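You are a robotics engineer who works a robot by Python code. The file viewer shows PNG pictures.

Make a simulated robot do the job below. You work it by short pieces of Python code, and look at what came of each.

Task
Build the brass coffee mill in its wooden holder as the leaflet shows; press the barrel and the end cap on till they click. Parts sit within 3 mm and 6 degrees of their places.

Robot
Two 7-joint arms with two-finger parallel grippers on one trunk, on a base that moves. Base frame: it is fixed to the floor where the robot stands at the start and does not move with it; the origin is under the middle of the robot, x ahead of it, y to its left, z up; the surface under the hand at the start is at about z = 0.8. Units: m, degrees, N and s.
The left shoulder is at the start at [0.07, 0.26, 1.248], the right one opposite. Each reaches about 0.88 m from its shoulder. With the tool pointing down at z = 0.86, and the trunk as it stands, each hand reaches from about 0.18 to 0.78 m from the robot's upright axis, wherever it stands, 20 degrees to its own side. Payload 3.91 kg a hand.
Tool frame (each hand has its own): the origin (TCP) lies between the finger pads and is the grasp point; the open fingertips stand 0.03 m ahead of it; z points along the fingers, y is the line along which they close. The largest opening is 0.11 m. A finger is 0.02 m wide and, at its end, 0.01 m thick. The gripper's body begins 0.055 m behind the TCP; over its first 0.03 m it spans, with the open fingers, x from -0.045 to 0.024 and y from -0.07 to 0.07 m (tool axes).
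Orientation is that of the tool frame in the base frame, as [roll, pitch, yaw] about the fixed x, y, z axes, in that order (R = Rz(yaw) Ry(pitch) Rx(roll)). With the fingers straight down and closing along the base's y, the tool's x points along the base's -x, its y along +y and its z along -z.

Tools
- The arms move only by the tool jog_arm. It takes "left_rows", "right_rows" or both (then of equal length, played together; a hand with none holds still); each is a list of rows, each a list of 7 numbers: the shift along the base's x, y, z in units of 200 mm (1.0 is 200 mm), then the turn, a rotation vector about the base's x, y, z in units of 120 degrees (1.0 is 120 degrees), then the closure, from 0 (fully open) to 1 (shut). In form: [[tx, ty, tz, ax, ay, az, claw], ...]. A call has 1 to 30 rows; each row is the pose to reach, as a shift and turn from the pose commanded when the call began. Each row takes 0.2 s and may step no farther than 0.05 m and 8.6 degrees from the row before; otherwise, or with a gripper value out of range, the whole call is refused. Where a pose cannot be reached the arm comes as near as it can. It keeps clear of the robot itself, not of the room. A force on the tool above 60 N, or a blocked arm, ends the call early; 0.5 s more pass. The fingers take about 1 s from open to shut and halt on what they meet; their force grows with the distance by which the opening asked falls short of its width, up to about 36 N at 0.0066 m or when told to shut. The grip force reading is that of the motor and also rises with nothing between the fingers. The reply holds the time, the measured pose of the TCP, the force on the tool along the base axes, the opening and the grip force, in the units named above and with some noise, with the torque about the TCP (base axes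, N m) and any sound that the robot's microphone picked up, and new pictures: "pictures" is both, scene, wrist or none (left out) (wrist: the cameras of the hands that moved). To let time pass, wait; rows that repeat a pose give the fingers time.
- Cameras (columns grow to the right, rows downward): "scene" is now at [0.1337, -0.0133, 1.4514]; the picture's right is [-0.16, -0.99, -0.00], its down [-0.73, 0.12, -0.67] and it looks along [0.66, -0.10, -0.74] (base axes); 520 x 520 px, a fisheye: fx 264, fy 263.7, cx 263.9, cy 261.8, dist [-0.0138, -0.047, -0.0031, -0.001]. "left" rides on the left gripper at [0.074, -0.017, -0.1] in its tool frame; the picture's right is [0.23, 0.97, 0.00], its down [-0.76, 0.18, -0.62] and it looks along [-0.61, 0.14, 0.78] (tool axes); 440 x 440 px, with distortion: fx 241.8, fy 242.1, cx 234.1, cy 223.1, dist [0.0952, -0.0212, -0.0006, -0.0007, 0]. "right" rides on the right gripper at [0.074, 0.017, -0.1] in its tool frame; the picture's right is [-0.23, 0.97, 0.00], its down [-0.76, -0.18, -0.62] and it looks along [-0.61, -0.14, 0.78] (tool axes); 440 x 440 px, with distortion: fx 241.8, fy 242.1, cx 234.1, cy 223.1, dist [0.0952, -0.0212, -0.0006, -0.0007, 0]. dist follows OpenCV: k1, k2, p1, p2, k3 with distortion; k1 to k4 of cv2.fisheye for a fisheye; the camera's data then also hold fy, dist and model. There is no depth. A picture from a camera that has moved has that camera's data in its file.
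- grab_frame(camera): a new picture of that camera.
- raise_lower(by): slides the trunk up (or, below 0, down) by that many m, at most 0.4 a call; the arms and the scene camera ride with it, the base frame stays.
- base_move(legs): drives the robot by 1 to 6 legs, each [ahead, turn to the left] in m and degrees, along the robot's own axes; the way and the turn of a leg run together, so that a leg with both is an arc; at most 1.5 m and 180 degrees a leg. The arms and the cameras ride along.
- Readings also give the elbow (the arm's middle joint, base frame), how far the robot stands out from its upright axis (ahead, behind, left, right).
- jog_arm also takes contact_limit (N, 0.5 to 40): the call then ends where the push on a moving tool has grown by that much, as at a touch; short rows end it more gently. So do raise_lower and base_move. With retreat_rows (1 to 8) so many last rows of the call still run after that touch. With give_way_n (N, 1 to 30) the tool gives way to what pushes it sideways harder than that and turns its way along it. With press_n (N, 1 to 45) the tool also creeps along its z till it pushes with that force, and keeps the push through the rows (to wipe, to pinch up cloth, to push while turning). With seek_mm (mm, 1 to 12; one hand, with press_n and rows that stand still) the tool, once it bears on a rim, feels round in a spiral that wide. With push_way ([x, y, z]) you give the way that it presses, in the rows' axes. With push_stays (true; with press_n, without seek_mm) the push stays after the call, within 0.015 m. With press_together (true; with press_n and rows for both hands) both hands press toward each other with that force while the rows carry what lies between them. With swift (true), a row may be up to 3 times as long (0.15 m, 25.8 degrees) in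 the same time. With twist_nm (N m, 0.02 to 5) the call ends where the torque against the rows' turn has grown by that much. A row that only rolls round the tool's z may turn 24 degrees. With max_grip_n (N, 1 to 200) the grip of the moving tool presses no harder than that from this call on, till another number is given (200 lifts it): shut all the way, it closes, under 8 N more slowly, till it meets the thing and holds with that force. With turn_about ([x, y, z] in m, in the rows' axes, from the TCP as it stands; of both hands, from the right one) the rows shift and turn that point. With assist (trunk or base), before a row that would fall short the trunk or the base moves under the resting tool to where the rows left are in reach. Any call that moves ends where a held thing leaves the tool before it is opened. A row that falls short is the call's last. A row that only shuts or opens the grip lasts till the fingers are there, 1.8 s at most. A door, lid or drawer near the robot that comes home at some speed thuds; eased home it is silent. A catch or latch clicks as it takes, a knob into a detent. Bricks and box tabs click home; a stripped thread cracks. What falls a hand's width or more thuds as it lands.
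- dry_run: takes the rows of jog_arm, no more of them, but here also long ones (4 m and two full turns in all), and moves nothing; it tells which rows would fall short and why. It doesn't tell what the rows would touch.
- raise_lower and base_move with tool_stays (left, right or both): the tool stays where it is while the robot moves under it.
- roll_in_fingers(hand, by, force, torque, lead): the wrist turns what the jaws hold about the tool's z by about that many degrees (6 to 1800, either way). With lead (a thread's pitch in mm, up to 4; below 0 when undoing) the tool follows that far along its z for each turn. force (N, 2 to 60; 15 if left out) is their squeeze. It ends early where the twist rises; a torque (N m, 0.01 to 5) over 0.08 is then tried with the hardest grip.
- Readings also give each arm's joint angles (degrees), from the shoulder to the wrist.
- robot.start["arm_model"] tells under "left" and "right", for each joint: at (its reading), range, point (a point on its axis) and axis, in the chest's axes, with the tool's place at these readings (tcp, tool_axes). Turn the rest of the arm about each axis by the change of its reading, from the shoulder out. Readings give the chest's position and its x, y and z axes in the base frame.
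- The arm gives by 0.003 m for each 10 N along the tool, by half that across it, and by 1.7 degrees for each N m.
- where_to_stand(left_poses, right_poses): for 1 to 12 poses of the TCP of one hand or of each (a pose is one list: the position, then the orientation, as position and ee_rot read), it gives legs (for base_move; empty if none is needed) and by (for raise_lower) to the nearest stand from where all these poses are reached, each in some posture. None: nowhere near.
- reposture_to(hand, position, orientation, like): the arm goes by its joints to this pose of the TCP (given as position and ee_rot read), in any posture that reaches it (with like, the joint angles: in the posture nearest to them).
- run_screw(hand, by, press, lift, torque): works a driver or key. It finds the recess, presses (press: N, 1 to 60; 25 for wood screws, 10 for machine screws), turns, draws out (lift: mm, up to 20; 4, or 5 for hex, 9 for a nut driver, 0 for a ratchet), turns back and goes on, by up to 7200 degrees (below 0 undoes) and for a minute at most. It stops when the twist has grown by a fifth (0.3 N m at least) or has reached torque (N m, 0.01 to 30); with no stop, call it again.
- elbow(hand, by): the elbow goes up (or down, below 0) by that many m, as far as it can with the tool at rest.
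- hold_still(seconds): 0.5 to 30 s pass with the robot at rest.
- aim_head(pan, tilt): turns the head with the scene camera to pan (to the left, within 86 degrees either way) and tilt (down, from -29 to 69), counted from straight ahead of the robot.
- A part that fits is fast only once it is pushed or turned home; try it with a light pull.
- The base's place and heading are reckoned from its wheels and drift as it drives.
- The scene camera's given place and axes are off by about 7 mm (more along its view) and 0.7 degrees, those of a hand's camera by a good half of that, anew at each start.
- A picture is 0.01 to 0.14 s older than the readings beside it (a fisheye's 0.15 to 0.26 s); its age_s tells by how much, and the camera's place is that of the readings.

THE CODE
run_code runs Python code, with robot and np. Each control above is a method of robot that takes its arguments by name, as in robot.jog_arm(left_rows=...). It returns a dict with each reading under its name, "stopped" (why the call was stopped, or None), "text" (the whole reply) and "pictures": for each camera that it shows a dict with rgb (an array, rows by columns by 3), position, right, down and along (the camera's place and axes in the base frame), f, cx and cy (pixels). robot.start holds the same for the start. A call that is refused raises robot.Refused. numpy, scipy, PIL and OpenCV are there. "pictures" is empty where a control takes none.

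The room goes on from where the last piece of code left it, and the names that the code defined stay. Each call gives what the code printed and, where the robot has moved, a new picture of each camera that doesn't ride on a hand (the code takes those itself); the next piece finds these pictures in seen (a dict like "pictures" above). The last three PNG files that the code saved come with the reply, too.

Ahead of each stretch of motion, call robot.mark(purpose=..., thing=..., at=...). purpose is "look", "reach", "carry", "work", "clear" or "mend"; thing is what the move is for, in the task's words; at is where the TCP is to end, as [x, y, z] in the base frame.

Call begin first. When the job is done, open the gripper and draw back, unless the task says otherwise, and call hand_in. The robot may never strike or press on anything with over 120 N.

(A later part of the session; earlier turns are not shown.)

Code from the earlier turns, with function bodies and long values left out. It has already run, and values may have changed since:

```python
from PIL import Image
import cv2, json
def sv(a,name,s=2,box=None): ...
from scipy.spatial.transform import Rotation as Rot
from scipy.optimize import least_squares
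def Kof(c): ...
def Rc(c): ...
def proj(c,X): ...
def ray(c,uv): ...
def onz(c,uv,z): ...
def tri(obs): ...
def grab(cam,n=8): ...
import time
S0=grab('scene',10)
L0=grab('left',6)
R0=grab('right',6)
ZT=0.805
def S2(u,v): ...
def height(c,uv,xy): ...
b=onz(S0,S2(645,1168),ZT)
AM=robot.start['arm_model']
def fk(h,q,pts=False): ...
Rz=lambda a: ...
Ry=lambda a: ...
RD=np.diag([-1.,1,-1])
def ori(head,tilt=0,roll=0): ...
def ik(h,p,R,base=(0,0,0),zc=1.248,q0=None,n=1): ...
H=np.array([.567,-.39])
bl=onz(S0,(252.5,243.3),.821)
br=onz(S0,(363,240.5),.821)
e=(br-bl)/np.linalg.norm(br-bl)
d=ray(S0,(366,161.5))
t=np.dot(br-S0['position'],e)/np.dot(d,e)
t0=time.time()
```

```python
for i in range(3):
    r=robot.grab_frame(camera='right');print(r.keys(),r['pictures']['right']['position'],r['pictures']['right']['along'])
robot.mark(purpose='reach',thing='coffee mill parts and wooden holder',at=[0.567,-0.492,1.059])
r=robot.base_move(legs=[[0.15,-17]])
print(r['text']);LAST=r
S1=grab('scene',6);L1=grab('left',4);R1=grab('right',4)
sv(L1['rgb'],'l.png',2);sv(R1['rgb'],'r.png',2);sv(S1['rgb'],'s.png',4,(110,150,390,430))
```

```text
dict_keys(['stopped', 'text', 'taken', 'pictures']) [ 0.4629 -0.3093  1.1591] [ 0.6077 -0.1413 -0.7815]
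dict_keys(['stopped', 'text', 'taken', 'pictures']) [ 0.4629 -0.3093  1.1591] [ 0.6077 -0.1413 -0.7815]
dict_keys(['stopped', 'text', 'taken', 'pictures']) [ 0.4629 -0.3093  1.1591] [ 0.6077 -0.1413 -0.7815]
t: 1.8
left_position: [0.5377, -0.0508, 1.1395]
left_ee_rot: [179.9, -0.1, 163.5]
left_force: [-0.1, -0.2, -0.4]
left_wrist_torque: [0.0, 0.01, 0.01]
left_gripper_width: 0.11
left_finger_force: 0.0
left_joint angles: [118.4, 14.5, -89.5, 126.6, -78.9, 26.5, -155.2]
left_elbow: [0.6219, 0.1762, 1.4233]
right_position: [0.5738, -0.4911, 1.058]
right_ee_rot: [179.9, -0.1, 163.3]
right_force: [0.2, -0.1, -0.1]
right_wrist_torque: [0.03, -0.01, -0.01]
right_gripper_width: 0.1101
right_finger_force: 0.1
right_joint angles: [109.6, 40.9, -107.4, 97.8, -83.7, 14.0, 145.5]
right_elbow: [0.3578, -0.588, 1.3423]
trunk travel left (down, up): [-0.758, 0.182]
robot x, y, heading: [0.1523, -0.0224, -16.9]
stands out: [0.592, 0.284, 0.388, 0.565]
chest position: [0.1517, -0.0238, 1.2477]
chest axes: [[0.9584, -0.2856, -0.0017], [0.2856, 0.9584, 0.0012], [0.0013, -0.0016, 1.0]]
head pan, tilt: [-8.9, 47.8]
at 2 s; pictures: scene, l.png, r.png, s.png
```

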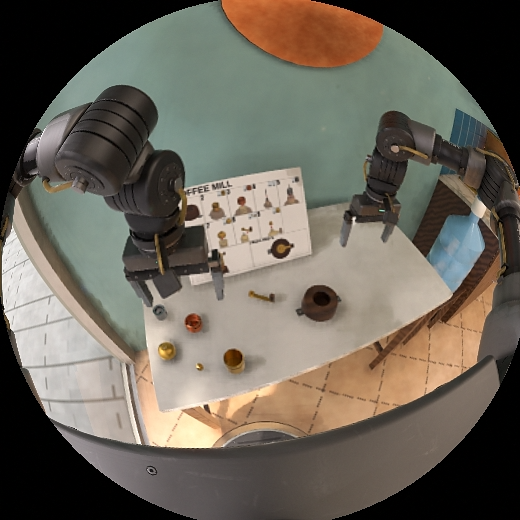

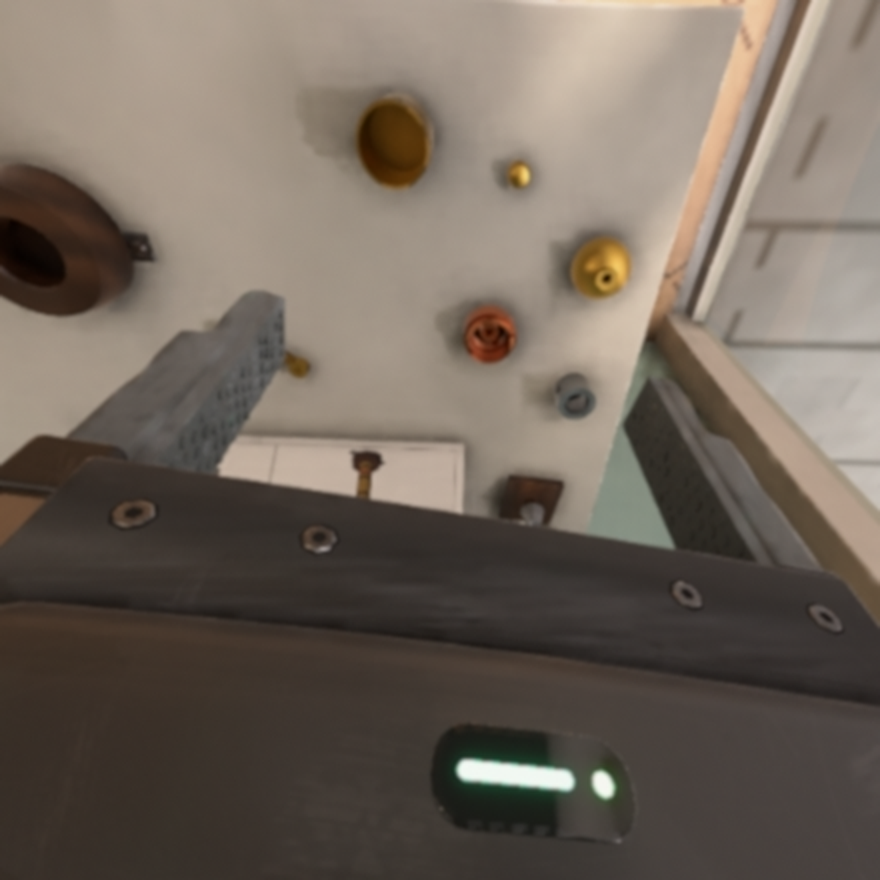

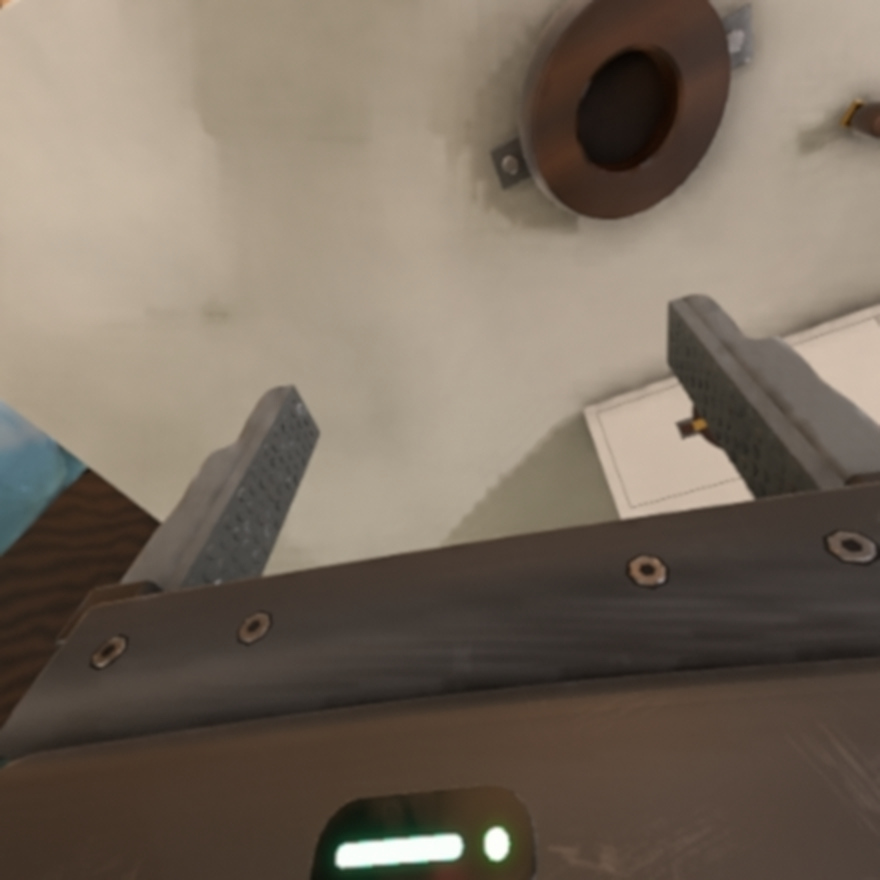

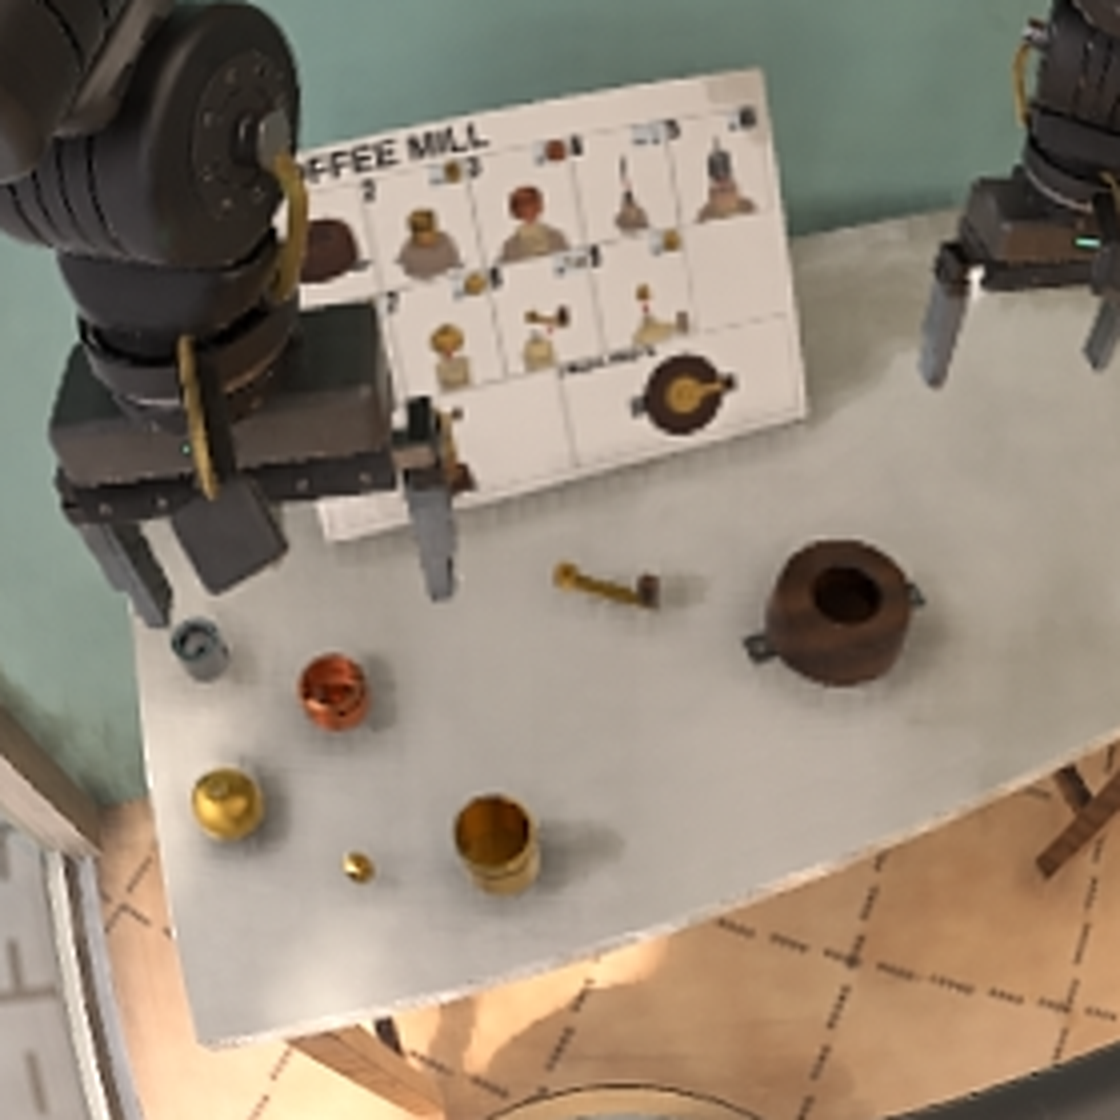

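```python
from scipy.interpolate import PchipInterpolator
BASE=(0.1517,-0.0238,-16.6)
def mpose(r,h): return np.array(r[h+'_position']),Rot.from_euler('xyz',r[h+'_ee_rot'],degrees=True).as_matrix()
# state: x,y,z,head,tilt,roll,opening
ST={'left':np.array([0.5377,-0.0508,1.1398,-16.55,0,0,.11]),'right':np.array([0.5738,-0.4911,1.0583,-16.65,0,0,.11])}
def plan(h,wps,n=None,vs=0.04,va=7.8,ease=True):
    W=np.array([ST[h]]+[np.array(w,float) for w in wps])
    seg=[max(np.linalg.norm(b[:3]-a[:3])/vs,np.sqrt((b[4]-a[4])**2+max(abs((b[3]-a[3])-(b[5]-a[5])),np.hypot(b[3]-a[3],b[5]-a[5]))**2)/va,abs(b[6]-a[6])/.025,1e-3) for a,b in zip(W[:-1],W[1:])]
    s=np.r_[0,np.cumsum(seg)];f=PchipInterpolator(s,W,axis=0)
    m=n or min(30,max(2,int(np.ceil(s[-1]))+(2 if ease else 0)))
    while True:
        w=np.ones(m)
        if ease and m>=4: w[0]=.5;w[-1]=.35;w[-2]=.75
        Q=f(np.cumsum(w)/w.sum()*s[-1]);Q[-1]=W[-1]
        A=np.vstack([W[0],Q])
        dp=np.linalg.norm(np.diff(A[:,:3],axis=0),axis=1).max()
        da=max(np.degrees(Rot.from_matrix(ori(*b[3:6])@ori(*a[3:6]).T).magnitude()) for a,b in zip(A[:-1],A[1:]))
        if (dp<=.0495 and da<=8.5) or n: break
        m+=1
    return Q
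def torows(h,Q):
    R0_=ori(*ST[h][3:6]);rows=[];prev=np.zeros(3)
    for q in Q:
        v=Rot.from_matrix(ori(*q[3:6])@R0_.T).as_rotvec();a=np.linalg.norm(v)
        if a>1e-6:
            v2=v*(1-2*np.pi/a)
            if np.linalg.norm(v2-prev)<np.linalg.norm(v-prev):v=v2
        prev=v
        rows.append([float(x) for x in [*((q[:3]-ST[h][:3])/.2),*(np.degrees(v)/120),np.clip(1-q[6]/.11,0,1)]])
    return rows
LOG=[]
def report(r,hs):
    for h in hs:
        p,R=mpose(r,h)
        print(h,'p',p,'err mm',np.round((p-ST[h][:3])*1000,1),'rot err',np.round(Rot.from_matrix(R@ori(*ST[h][3:6]).T).as_rotvec(degrees=True),1),'F',r[h+'_force'],'T',r[h+'_wrist_torque'],'w',r[h+'_gripper_width'],'g',r[h+'_finger_force'],'q',r[h+'_joint angles'])
    skip=('left_','right_','t:','trunk travel','robot x','stands out','chest axes','head pan')
    print('stopped:',r['stopped'],'|',' | '.join(l for l in r['text'].split('\n') if not l.startswith(skip) or 'mean' in l))
def go(left=None,right=None,dry=False,n=None,vs=.04,va=7.8,ease=True,hold=0,**kw):
    global LAST
    Wp={h:w for h,w in (('left',left),('right',right)) if w is not None}
    m=n or max(len(plan(h,w,None,vs,va,ease)) for h,w in Wp.items())
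    Q={h:plan(h,w,m,vs,va,ease) for h,w in Wp.items()}
    Q={h:np.vstack([q]+[q[-1]]*hold) for h,q in Q.items()}
    a={h+'_rows':torows(h,q) for h,q in Q.items()}
    if dry:
        print(m,'rows',robot.dry_run(**a)['text']);return
    r=robot.jog_arm(**a,**kw);LAST=r
    for h in Q: ST[h]=Q[h][-1].copy()
    LOG.append(({h:ST[h].copy() for h in ST},{k:v for k,v in r.items() if k!='pictures'}))
    report(r,Q)
    return r
# camera in tool frame
CT={}
for h,c in (('left',L1),('right',R1)):
    p,R=mpose(LAST,h);CT[h]=(R.T@(c['position']-p),Rc(c)@R);print(h,CT[h])
def camat(h,s):
    R=ori(*s[3:6]);c={k:v for k,v in (L1 if h=='left' else R1).items() if not k.startswith('rgb')}
    c['position']=np.array(s[:3])+R@CT[h][0];M=CT[h][1]@R.T;c['right'],c['down'],c['along']=M;return c
tr,res=tri([(S0,(366,161.5)),(S1,(110+762/4-.5,150+68/4-.5))]);print(tr,res)
tr=np.array([.8843,-.4943,1.0764]);tl=bl+tr-br
for s in [[.65,-.29,1.04,5,52,0],[.65,-.28,1.04,5,52,-10]]:
    print(proj(camat('right',s),[bl,br,tr,tl,(bl+br)/2,(tl+tr)/2]).round())
go(left=[[.68,.07,.99,-20,55,-180,.11]],right=[[.65,-.29,1.04,5,52,0,.11]],dry=True)
```

```text
left (array([ 0.0735, -0.0183, -0.1016]), array([[ 0.2265,  0.974 ,  0.0016],
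       [-0.761 ,  0.178 , -0.6239],
       [-0.608 ,  0.1401,  0.7815]]))
right (array([ 0.0759,  0.0192, -0.1006]), array([[-0.2262,  0.9741,  0.0003],
       [-0.7605, -0.1764, -0.6249],
       [-0.6087, -0.1416,  0.7807]]))
[ 0.9296 -0.5204  1.0535] [array([-0.7,  0. ]), array([ 0.7, -0.2])]
[[417. -43.]
 [-17.  14.]
 [112. 269.]
 [370. 221.]
 [210.  -9.]
 [244. 244.]]
[[409.   4.]
 [-40. -48.]
 [ 72. 253.]
 [337. 237.]
 [218. -12.]
 [217. 244.]]
27 rows left hand would fall short: row 16, 17, 18, 19, 20, 21, 22, 23, 24, 25, 26, 27 (row 16: joint 3, 4 at its end (1 is at the shoulder); short by 0.005 m and 4.0 degrees; another posture of the arm reaches the last pose; with assist the robot looks for a place from which the rows are in reach)
at 2 s; pictures: scene
```

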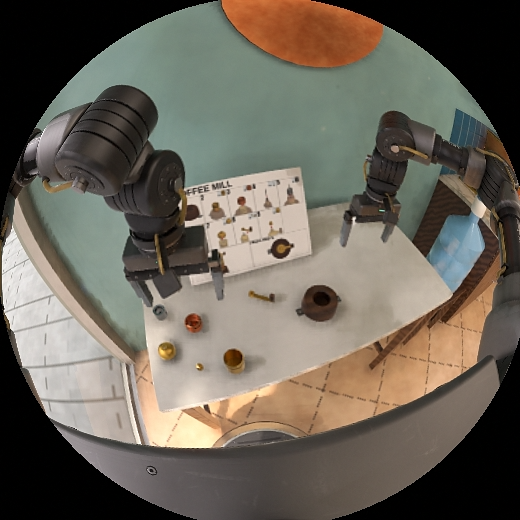

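```python
print(onz(S0,(163,400),0),onz(S0,(170,320),0))
for n,h,p,o in [('copper','right',[.67,-.044,.85],(40,0)),('copper','right',[.67,-.044,.85],(40,15)),('nut','right',[.54,-.016,.84],(40,0)),('nut','right',[.54,-.016,.84],(40,15)),('dome','right',[.61,.056,.84],(40,20)),('dome','left',[.61,.056,.84],(-35,30,180)),('domeH','left',[*H,1.08],(-65,30,180)),('burr','left',[.735,.04,.83],(-35,55,180)),('burr','left',[.735,.04,.83],(-50,55,180)),('burr','left',[.735,.04,.83],(-70,55,180))]:
    print(n,h,*ik(h,p,ori(*o),BASE,q0=[80,15,-95,95,-50,0,0],n=1))
for s in [[.66,-.30,1.05,0,48,0],[.66,-.30,1.06,5,45,3]]:
    tr=np.array([.91,-.51,1.063]);tl=bl+tr-br
    print(proj(camat('right',s),[bl,br,tr,tl,(bl+br)/2,(tl+tr)/2]).round())
go(left=[[.80,.12,.99,-40,55,-180,.11]],right=[[.66,-.30,1.05,2,50,3,.11]],dry=True)
```

```text
[0.4797 0.5096 0.    ] [1.0216 0.4678 0.    ]
copper right [ 74. -23. -91.  41. -81. -14.  97.] 6.9 0 [ 0.5  -0.22  1.15]
copper right [ 73. -11. -94.  67. -68. -20. 107.] 0.0 12 [ 0.51 -0.29  1.14]
nut right [  81.  -21. -111.   82.  -71.   -6.  137.] 0.0 2 [ 0.51 -0.23  1.18]
nut right [  76.  -12. -107.   96.  -67.  -26.  138.] 0.0 11 [ 0.51 -0.29  1.15]
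dome right [ 67. -20. -94.  71. -67. -32. 115.] 0.0 3 [ 0.49 -0.23  1.11]
dome left [  69.   42. -107.  129.  -54.  -57.  -39.] 0.0 15 [0.62 0.35 1.13]
domeH left [106. -20. -98.  75. -61.  -4. -40.] 0.0 3 [ 0.56 -0.04  1.34]
burr left [  57.   49. -110.  110.   20.  -45. -106.] 0.0 34 [0.58 0.39 1.09]
burr left [  58.   52. -107.  107.   10.  -27. -108.] 0.0 37 [0.58 0.41 1.11]
burr left [  58.   54. -100.   99.   -3.   -3. -117.] 0.0 45 [0.57 0.42 1.11]
[[453. -67.]
 [ 26.  25.]
 [133. 259.]
 [383. 217.]
 [232. -13.]
 [255. 238.]]
[[417. -42.]
 [ 18.  33.]
 [122. 268.]
 [370. 218.]
 [220.   1.]
 [247. 243.]]
27 rows every row is in reach
at 2 s; pictures: scene
```

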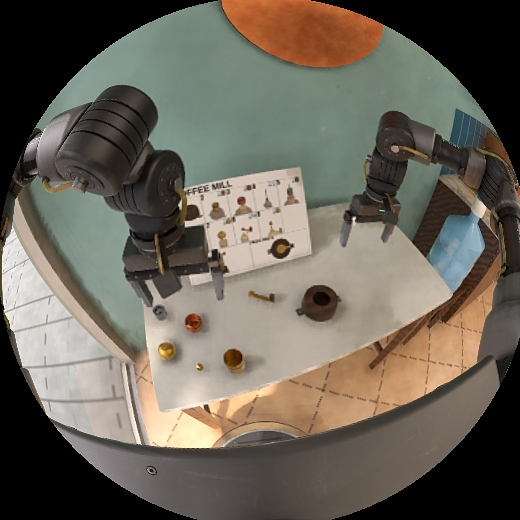

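```python
LS=[.79,.055,1.0,-22,55,-180,.11]
Q=plan('left',[LS]);q=AM['left']['at']
for s in Q[::3]:
    q,e,m,el=ik('left',s[:3],ori(*s[3:6]),BASE,q0=q);print(q,e,m,el)
a={'left_rows':torows('left',Q)};d=robot.dry_run(**a)['text'];print(d)
if 'every row' in d:
    robot.mark(purpose='look',thing='leaflet',at=[.66,-.30,1.055])
    go(left=[LS],right=[[.66,-.30,1.055,4,47,3,.11]])
    S2_=grab('scene',4);L2=grab('left',4);R2=grab('right',6)
    sv(L2['rgb'][::-1,::-1].copy() if False else L2['rgb'],'l.png',2);sv(R2['rgb'][:290][::-1,::-1].copy(),'r.png',3.5)
```

```text
[ 131.   13. -108.  128.  -59.   26. -151.] 0.0 16 [0.58 0.18 1.49]
[ 130.   15. -111.  130.  -61.   17. -132.] 0.0 14 [0.59 0.19 1.48]
[ 128.   17. -114.  132.  -62.    7. -114.] 0.0 12 [0.6  0.2  1.47]
[ 126.   19. -117.  133.  -64.   -3.  -95.] 0.0 11 [0.61 0.21 1.45]
[ 123.   21. -120.  133.  -64.  -14.  -77.] 0.0 11 [0.62 0.22 1.43]
[ 119.   25. -122.  133.  -65.  -26.  -61.] 0.0 11 [0.64 0.24 1.4 ]
[ 113.   30. -122.  131.  -64.  -37.  -47.] 0.0 13 [0.65 0.27 1.37]
[ 105.   37. -118.  128.  -61.  -47.  -39.] 0.0 16 [0.65 0.31 1.32]
[  96.   45. -113.  124.  -46.  -55.  -41.] 0.0 20 [0.64 0.36 1.26]
every row is in reach
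left p [0.7904 0.0564 1.0001] err mm [0.4 1.4 0.1] rot err [-0.1  0.  -0.1] F [0.6, 0.4, 0.8] T [0.01, 0.0, -0.04] w 0.11 g 0.1 q [93.6, 47.9, -113.9, 121.9, -34.4, -56.1, -45.3]
right p [ 0.6579 -0.2973  1.0565] err mm [-2.1  2.7  1.5] rot err [-0.   0.  -0.2] F [1.1, -0.7, 0.8] T [0.0, 0.0, -0.03] w 0.1101 g 0.0 q [103.2, 28.6, -107.0, 123.3, -58.5, -40.6, 160.5]
stopped: None | left joints allow a turn about the tool's z of: [140.0, -220.0] | right joints allow a turn about the tool's z of: [10.0, -340.0] | chest position: [0.1509, -0.0207, 1.2466]
at 8 s; pictures: scene, l.png, r.png
```

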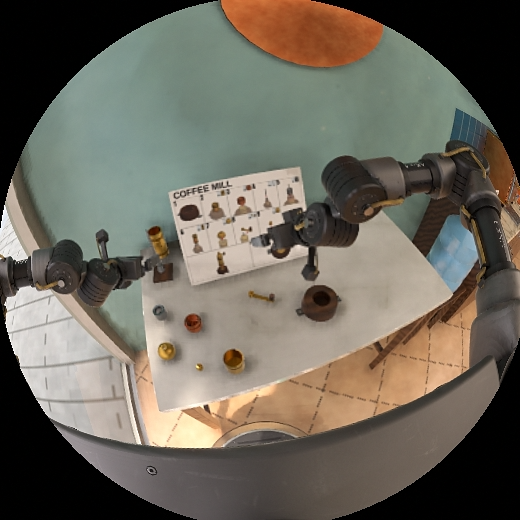

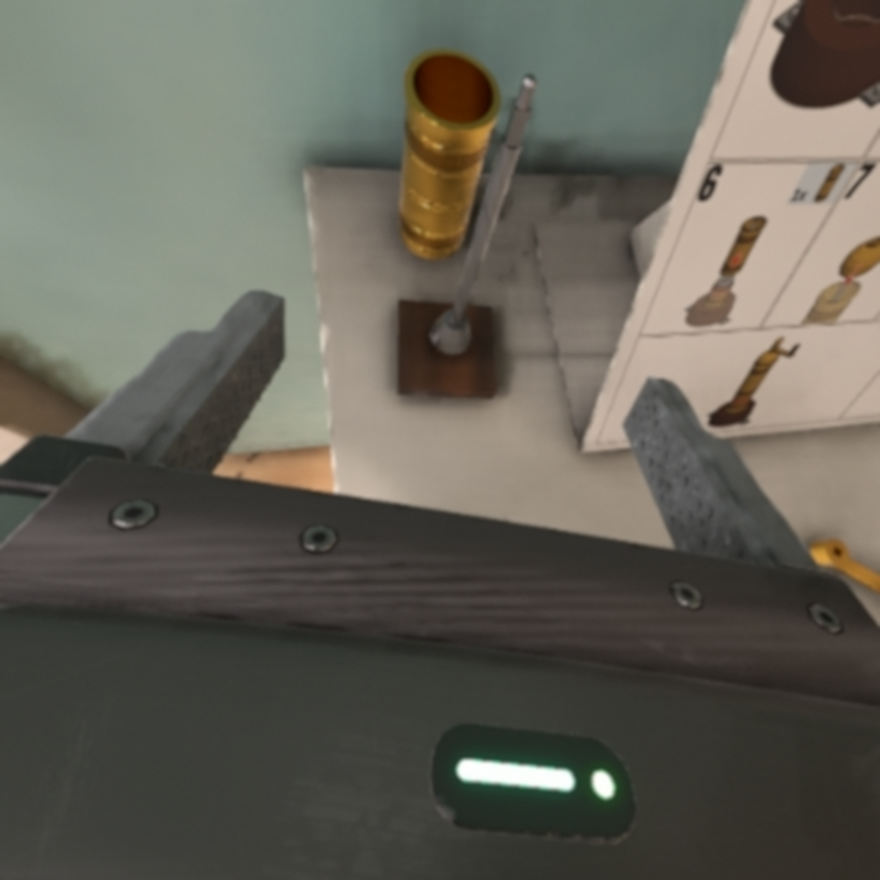

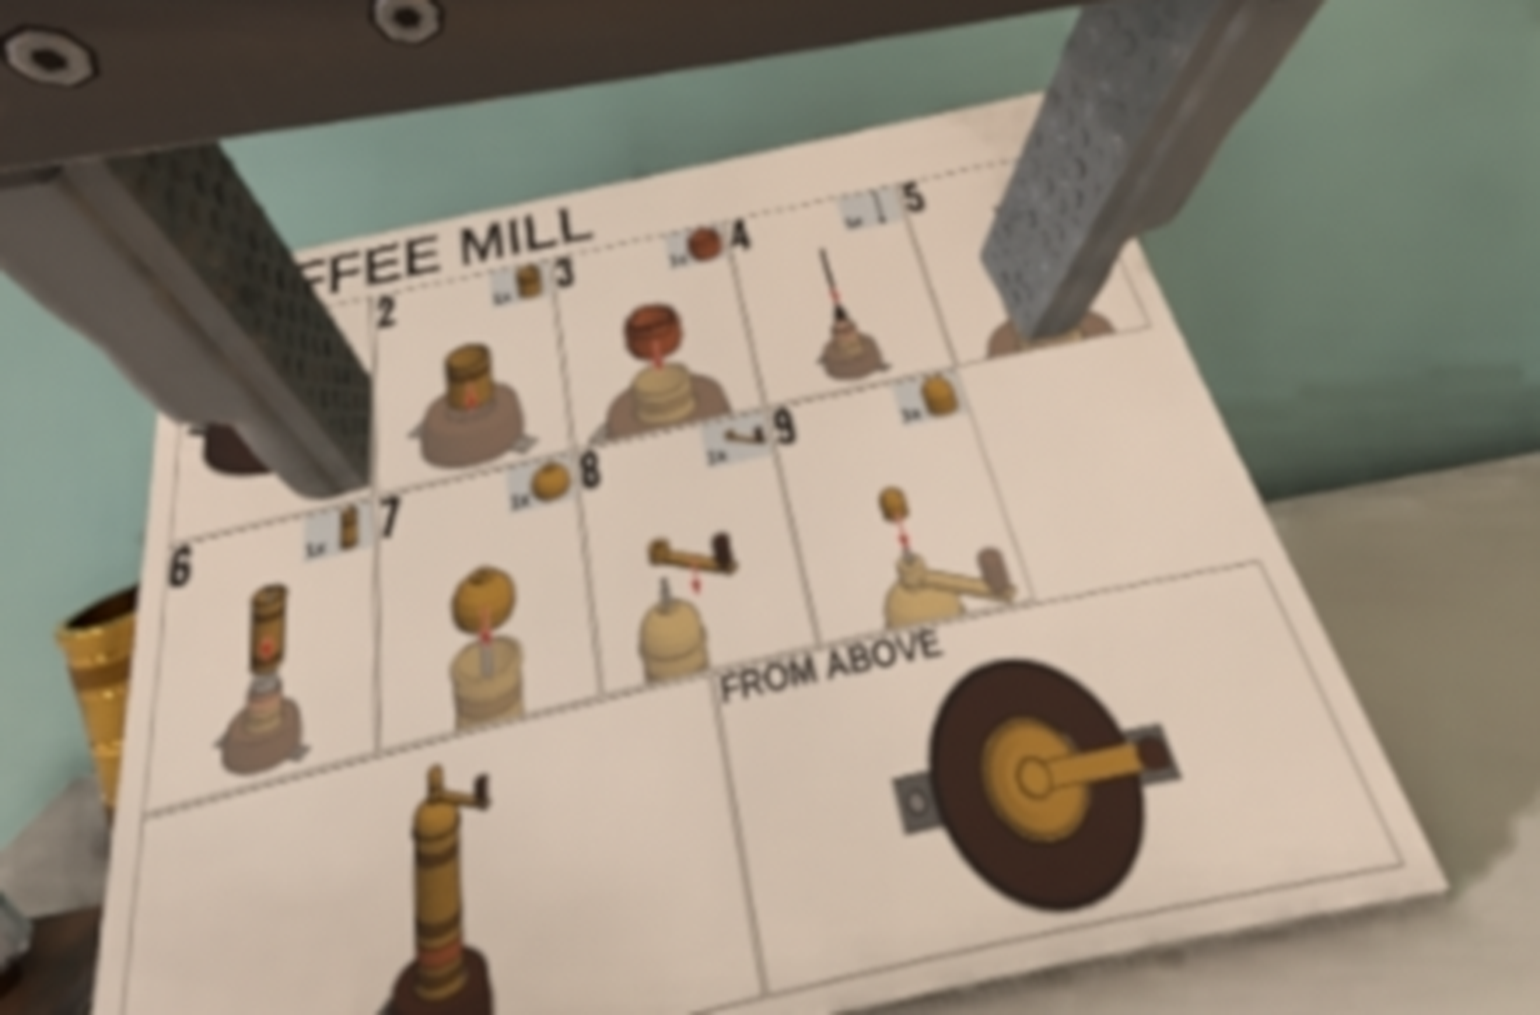

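```python
print(LAST['text'])
def virt(c,X,size,px=500,up=(0,0,1),gamma=1.0):
    # pinhole view aimed at X, 'size' metres wide at X
    X=np.array(X,float);a=X-c['position'];D=np.linalg.norm(a);a/=D
    r=np.cross(a,up);r/=np.linalg.norm(r);d=np.cross(a,r)
    f=px*D/size;g=(np.arange(px)-(px-1)/2)/f
    U,V=np.meshgrid(g,g);pts=c['position']+a+U.reshape(-1,1)*r+V.reshape(-1,1)*d
    m=proj(c,pts).reshape(px,px,2).astype(np.float32)
    im=cv2.remap(c['rgbf'].astype(np.float32),m[...,0],m[...,1],cv2.INTER_CUBIC)
    im=255*(np.clip(im,0,255)/255)**gamma
    return dict(rgb=im.astype(np.uint8),rgbf=im,position=c['position'],right=r,down=d,along=a,f=f,fy=f,cx=(px-1)/2,cy=(px-1)/2,dist=np.zeros(5),model='radial')
def mosaic(ims,name,cols=3):
    ims=[i['rgb'] if isinstance(i,dict) else i for i in ims]
    while len(ims)%cols: ims.append(np.zeros_like(ims[0]))
    Image.fromarray(np.vstack([np.hstack(ims[i:i+cols]) for i in range(0,len(ims),cols)])).save(name)
def atpx(c,uv,D=.3): return c['position']+ray(c,uv)*D
f2=lambda u,v:(439.5-u/3.5,289.5-v/3.5)
mosaic([virt(R2,atpx(R2,f2(660,360)),.06),virt(R2,atpx(R2,f2(840,310)),.06),virt(S2_,atpx(S2_,(290,194)),.035),virt(R2,atpx(R2,f2(265,670)),.06),virt(R2,atpx(R2,f2(440,880)),.06),virt(R2,atpx(R2,f2(690,590)),.06)],'a.png')
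mosaic([virt(L2,atpx(L2,(226,105)),.2),virt(L1,atpx(L1,(245,167)),.05,up=(1,0,0)),virt(L1,atpx(L1,(287,198)),.05,up=(1,0,0)),virt(S2_,atpx(S2_,(193,323)),.035),virt(S2_,atpx(S2_,(159,312)),.035),virt(L1,atpx(L1,(300,134)),.05,up=(1,0,0))],'b.png')
```

```text
t: 7.8
left_position: [0.7904, 0.0564, 1.0001]
left_ee_rot: [179.9, -55.0, -22.0]
left_force: [0.6, 0.4, 0.8]
left_wrist_torque: [0.01, 0.0, -0.04]
left_gripper_width: 0.11
left_finger_force: 0.1
left_joint angles: [93.6, 47.9, -113.9, 121.9, -34.4, -56.1, -45.3]
left_elbow: [0.6275, 0.3818, 1.2544]
right_position: [0.6579, -0.2973, 1.0565]
right_ee_rot: [176.8, 46.9, 179.4]
right_force: [1.1, -0.7, 0.8]
right_wrist_torque: [0.0, 0.0, -0.03]
right_gripper_width: 0.1101
right_finger_force: 0.0
right_joint angles: [103.2, 28.6, -107.0, 123.3, -58.5, -40.6, 160.5]
right_elbow: [0.4209, -0.5366, 1.3214]
left joints allow a turn about the tool's z of: [140.0, -220.0]
right joints allow a turn about the tool's z of: [10.0, -340.0]
trunk travel left (down, up): [-0.758, 0.182]
robot x, y, heading: [0.1523, -0.0224, -16.9]
stands out: [0.626, 0.284, 0.598, 0.486]
chest position: [0.1509, -0.0207, 1.2466]
chest axes: [[0.9583, -0.2856, -0.0002], [0.2856, 0.9583, 0.0001], [0.0002, -0.0001, 1.0]]
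head pan, tilt: [-8.9, 47.8]
at 8 s; pictures: a.png, b.png
```

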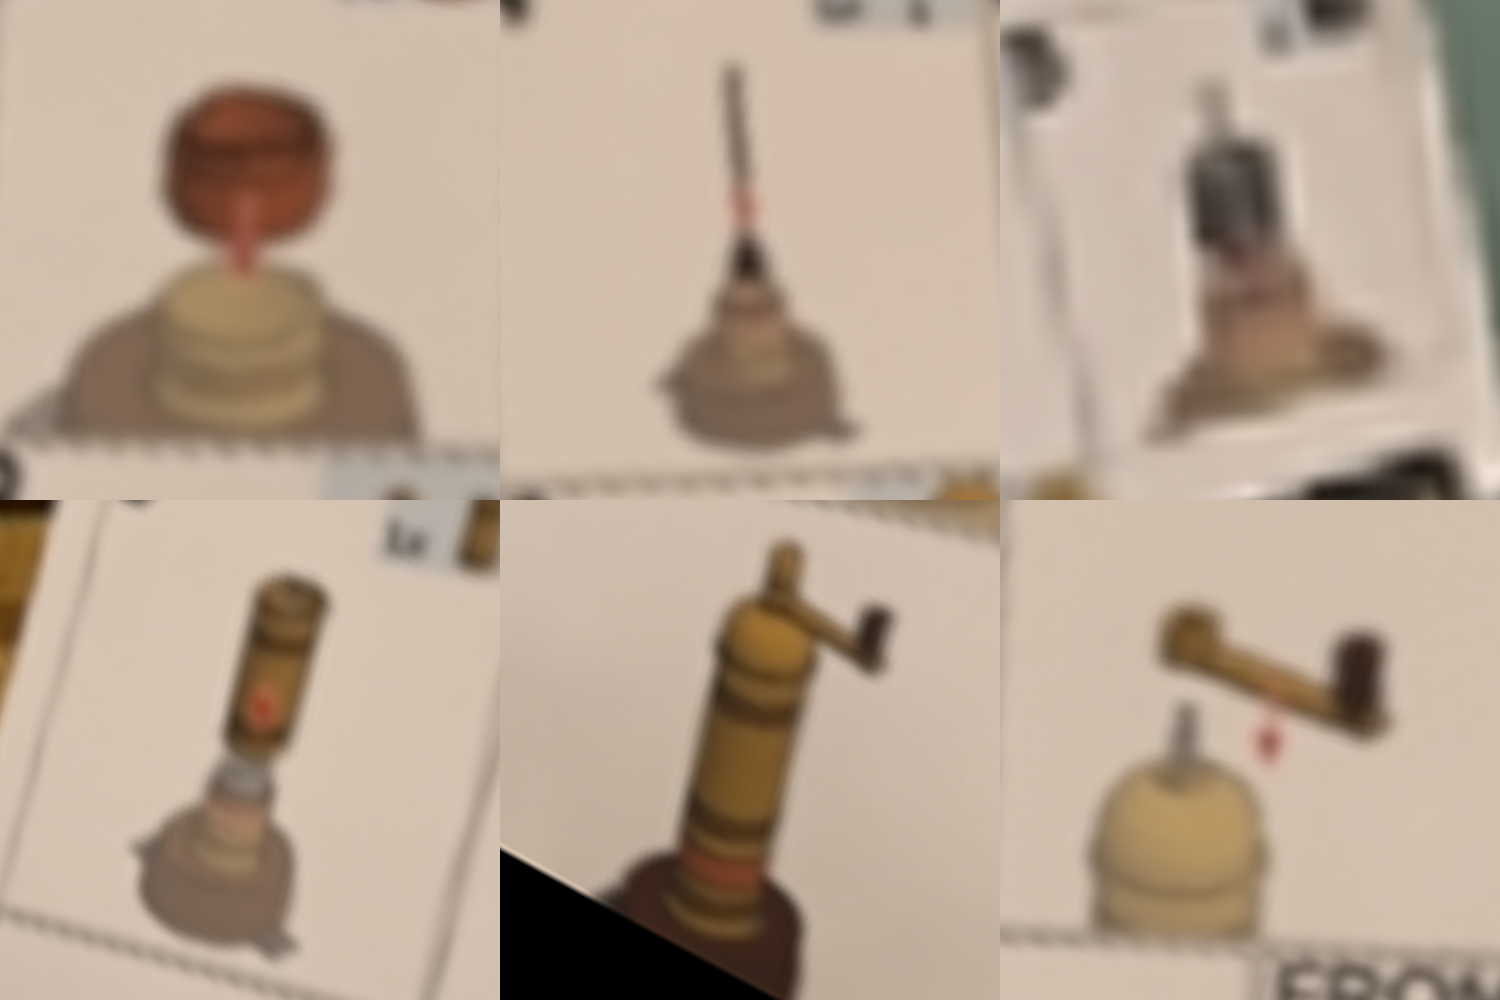

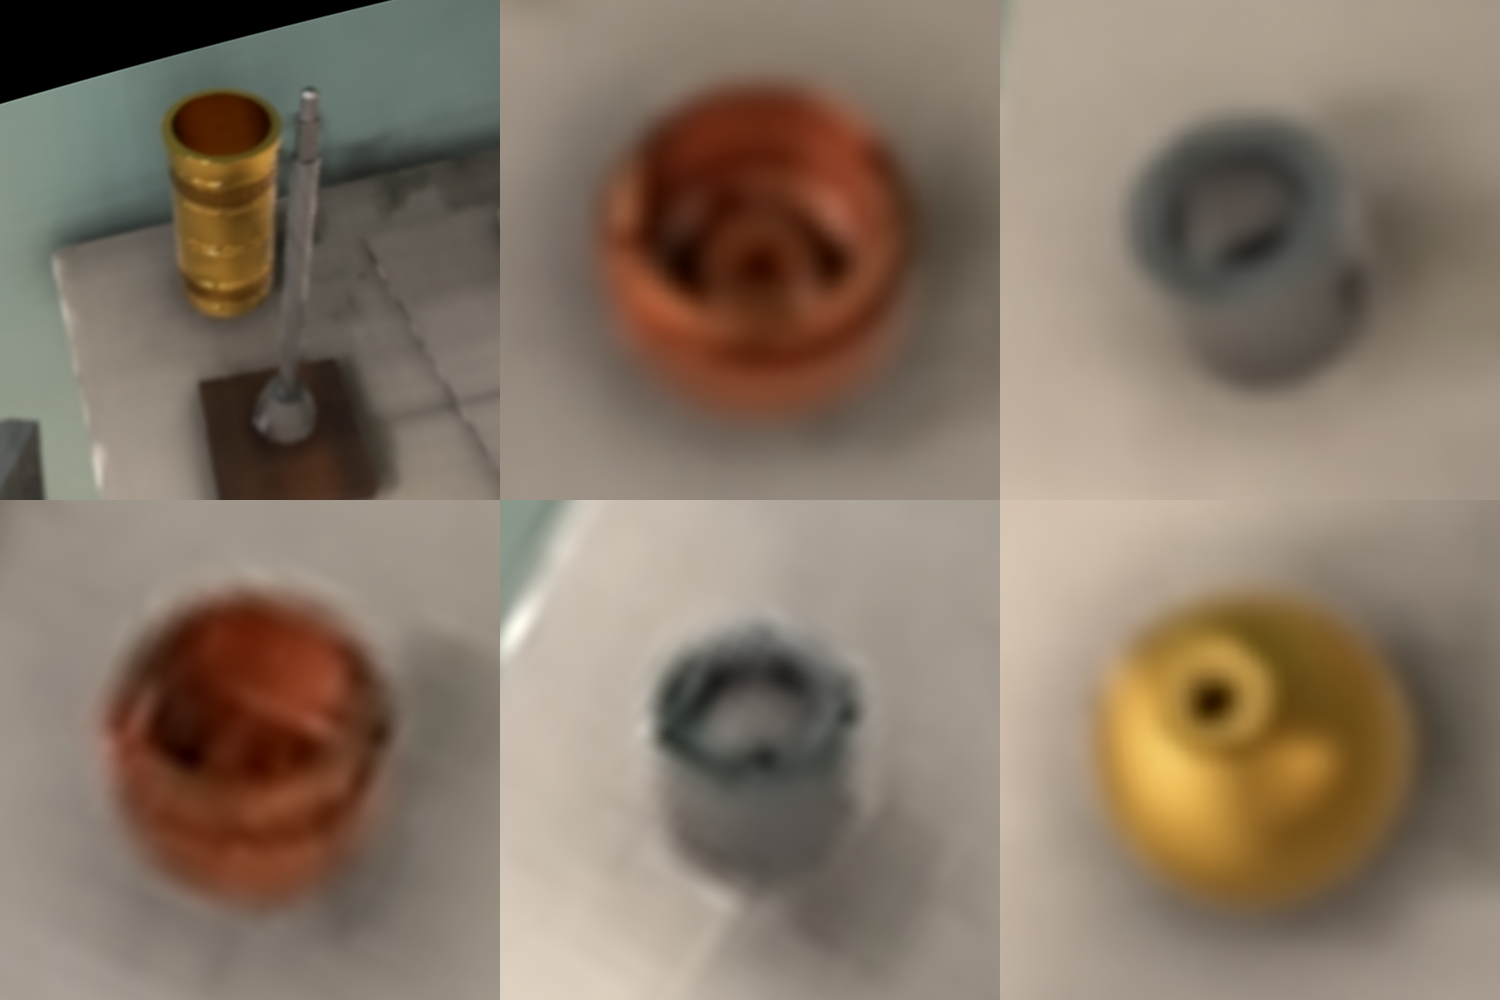

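```python
s1=lambda u,v:(110+u/4-.5,150+v/4-.5);h2=lambda u,v:(u/2-.5,v/2-.5)
print('cup rim',tri([(S1,s1(493,832)),(L1,h2(394,143))]))
print('dome top',tri([(S1,s1(219,790)),(L1,h2(606,279)),(L0,(80+815/7-.5,115+683/7-.5))]))
print('copper top',tri([(S1,s1(332,682)),(L1,h2(490,340))]))
print('holder',tri([(S1,s1(847,594)),(R1,h2(629,110))]))
robot.mark(purpose='reach',thing='brass cup',at=[.518,-.106,.93])
W=[[.56,-.16,.99,30,12,0,.09],[.518,-.106,.925,40,0,0,.08]]
go(right=W,dry=True)
```

```text
cup rim (array([ 0.5073, -0.1017,  0.8742]), [array([-1.3,  1.1]), array([-3. ,  1.4])])
dome top (array([0.6191, 0.0562, 0.8267]), [array([-0.7,  2. ]), array([-2.1,  1.4]), array([-0.5,  1.2])])
copper top (array([ 0.6424, -0.0449,  0.8763]), [array([-1.3,  0.8]), array([-2.3,  0.6])])
holder (array([ 0.5715, -0.3929,  0.8527]), [array([0.5, 0.4]), array([1.2, 1.3])])
11 rows every row is in reach
at 8 s; pictures: scene
```

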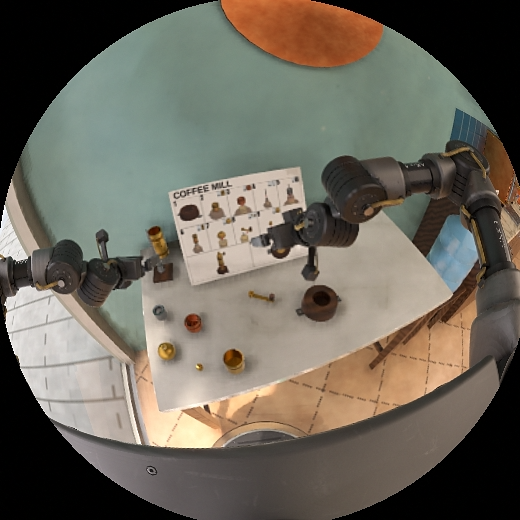

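```python
ST['right'][:3]+=[-.0015,.002,.001]
go(right=[[.56,-.16,1.0,30,12,0,.09],[.516,-.105,.94,40,0,0,.08]])
R3=grab('right',6);S3=grab('scene',3);R3['r']=LAST
sv(R3['rgb'],'r.png',2.5)
```

```text
right p [ 0.515  -0.1036  0.9394] err mm [-1.   1.4 -0.6] rot err [-0.1  0.1  0. ] F [-0.4, -0.3, -0.6] T [-0.02, -0.01, 0.03] w 0.0811 g 0.0 q [98.2, -7.3, -108.8, 110.1, -68.7, 1.2, 149.6]
stopped: None | right joints allow a turn about the tool's z of: [20.0, -330.0] | chest position: [0.151, -0.0203, 1.2462]
at 10 s; pictures: scene, r.png
```

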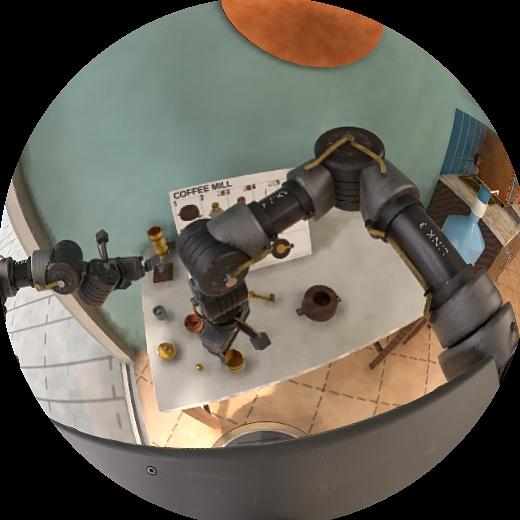

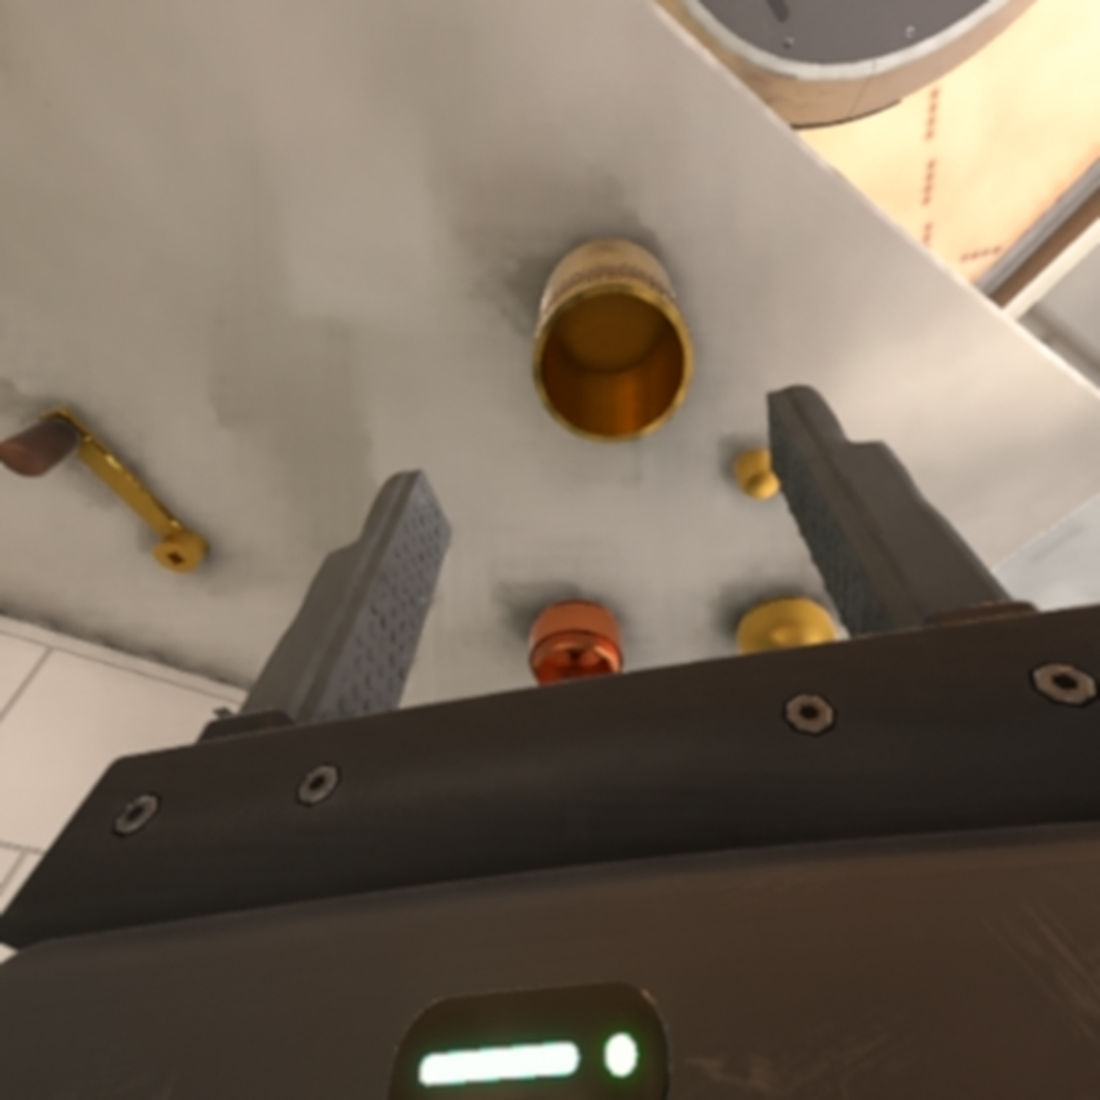

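```python
IM=dict(S0=S0,L0=L0,R0=R0,S1=S1,L1=L1,R1=R1,S2=S2_,L2=L2,R2=R2,R3=R3,S3=S3)
h25=lambda u,v:(u/2.5-.5,v/2.5-.5)
r0=lambda u,v:(130+u/5-.5,80+v/5-.5)
s0=lambda u,v:(190+u/5-.5,140+v/5-.5)
OB=[('R0','fa-',h2(293,386)),('R0','fb-',h2(319,432)),('R0','fa+',h2(669,303)),('R0','fb+',h2(669,362)),
('R3','fa-',h25(420,470)),('R3','fb-',h25(451,530)),('R3','fa+',h25(767,396)),('R3','fb+',h25(773,470)),
('L1','fa-',h2(284,298)),('L1','fb-',h2(284,358)),('L2','fa+',h2(648,378)),('L2','fb+',h2(625,426)),
('R3','hub',h25(176,557)),('L2','hub',h2(836,550)),('L1','hub',h2(298,366)),('R0','hub',r0(918,545)),('S2','hub',s1(565,574)),('S0','hub',s0(566,597)),
('R0','br',r0(253,806)),('R1','br',h2(584,409)),('R2','br',f2(1447,888)),('S2','br',s1(806,418)),
('L1','bl',h2(465,443)),('L2','bl',h2(583,450)),('S2','bl',s1(327,542)),('S0','bl',s0(313,517)),
('R0','tabL',r0(539,259)),('R1','tabL',h2(738,40)),('L1','tabL',h2(140,247)),('S2','tabL',s1(758,648)),('R1','tabR',h2(511,163)),('R0','tabR',r0(97,311)),
('S2','tc',s1(200,1045)),('L1','tc',h2(743,8)),('L0','tc',h2(501,282)),('S0','tc',s0(22,1000)),
('R2','div',f2(765,994)),('R3','div',h25(50,650)),('R0','div',r0(793,775)),('L1','div',h2(277,445)),('L2','shtop',h2(529,80)),('S0','shtop',S2(238,82))]
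def picks(OB,name,cols=7,hw=10,z=10):
    T=[]
    for i,(k,n,uv) in enumerate(OB):
        g=(np.arange(2*hw*z)-(2*hw*z-1)/2)/z;U,V=np.meshgrid(g+uv[0],g+uv[1])
        im=cv2.remap(IM[k]['rgbf'].astype(np.float32),U.astype(np.float32),V.astype(np.float32),cv2.INTER_CUBIC)
        lo,hi=np.percentile(im,[0.5,99.5]);im=np.clip((im-lo)/(hi-lo)*255,0,255).astype(np.uint8).copy()
        cv2.drawMarker(im,(hw*z,hw*z),(0,255,0),cv2.MARKER_CROSS,12,1)
        cv2.putText(im,f'{i} {k} {n}',(2,14),0,.5,(0,255,255),1);im[-1]=0;im[:,-1]=0;T.append(im)
    mosaic(T,name,cols)
picks(OB,'a.png')
```

```text
at 10 s; pictures: a.png
```

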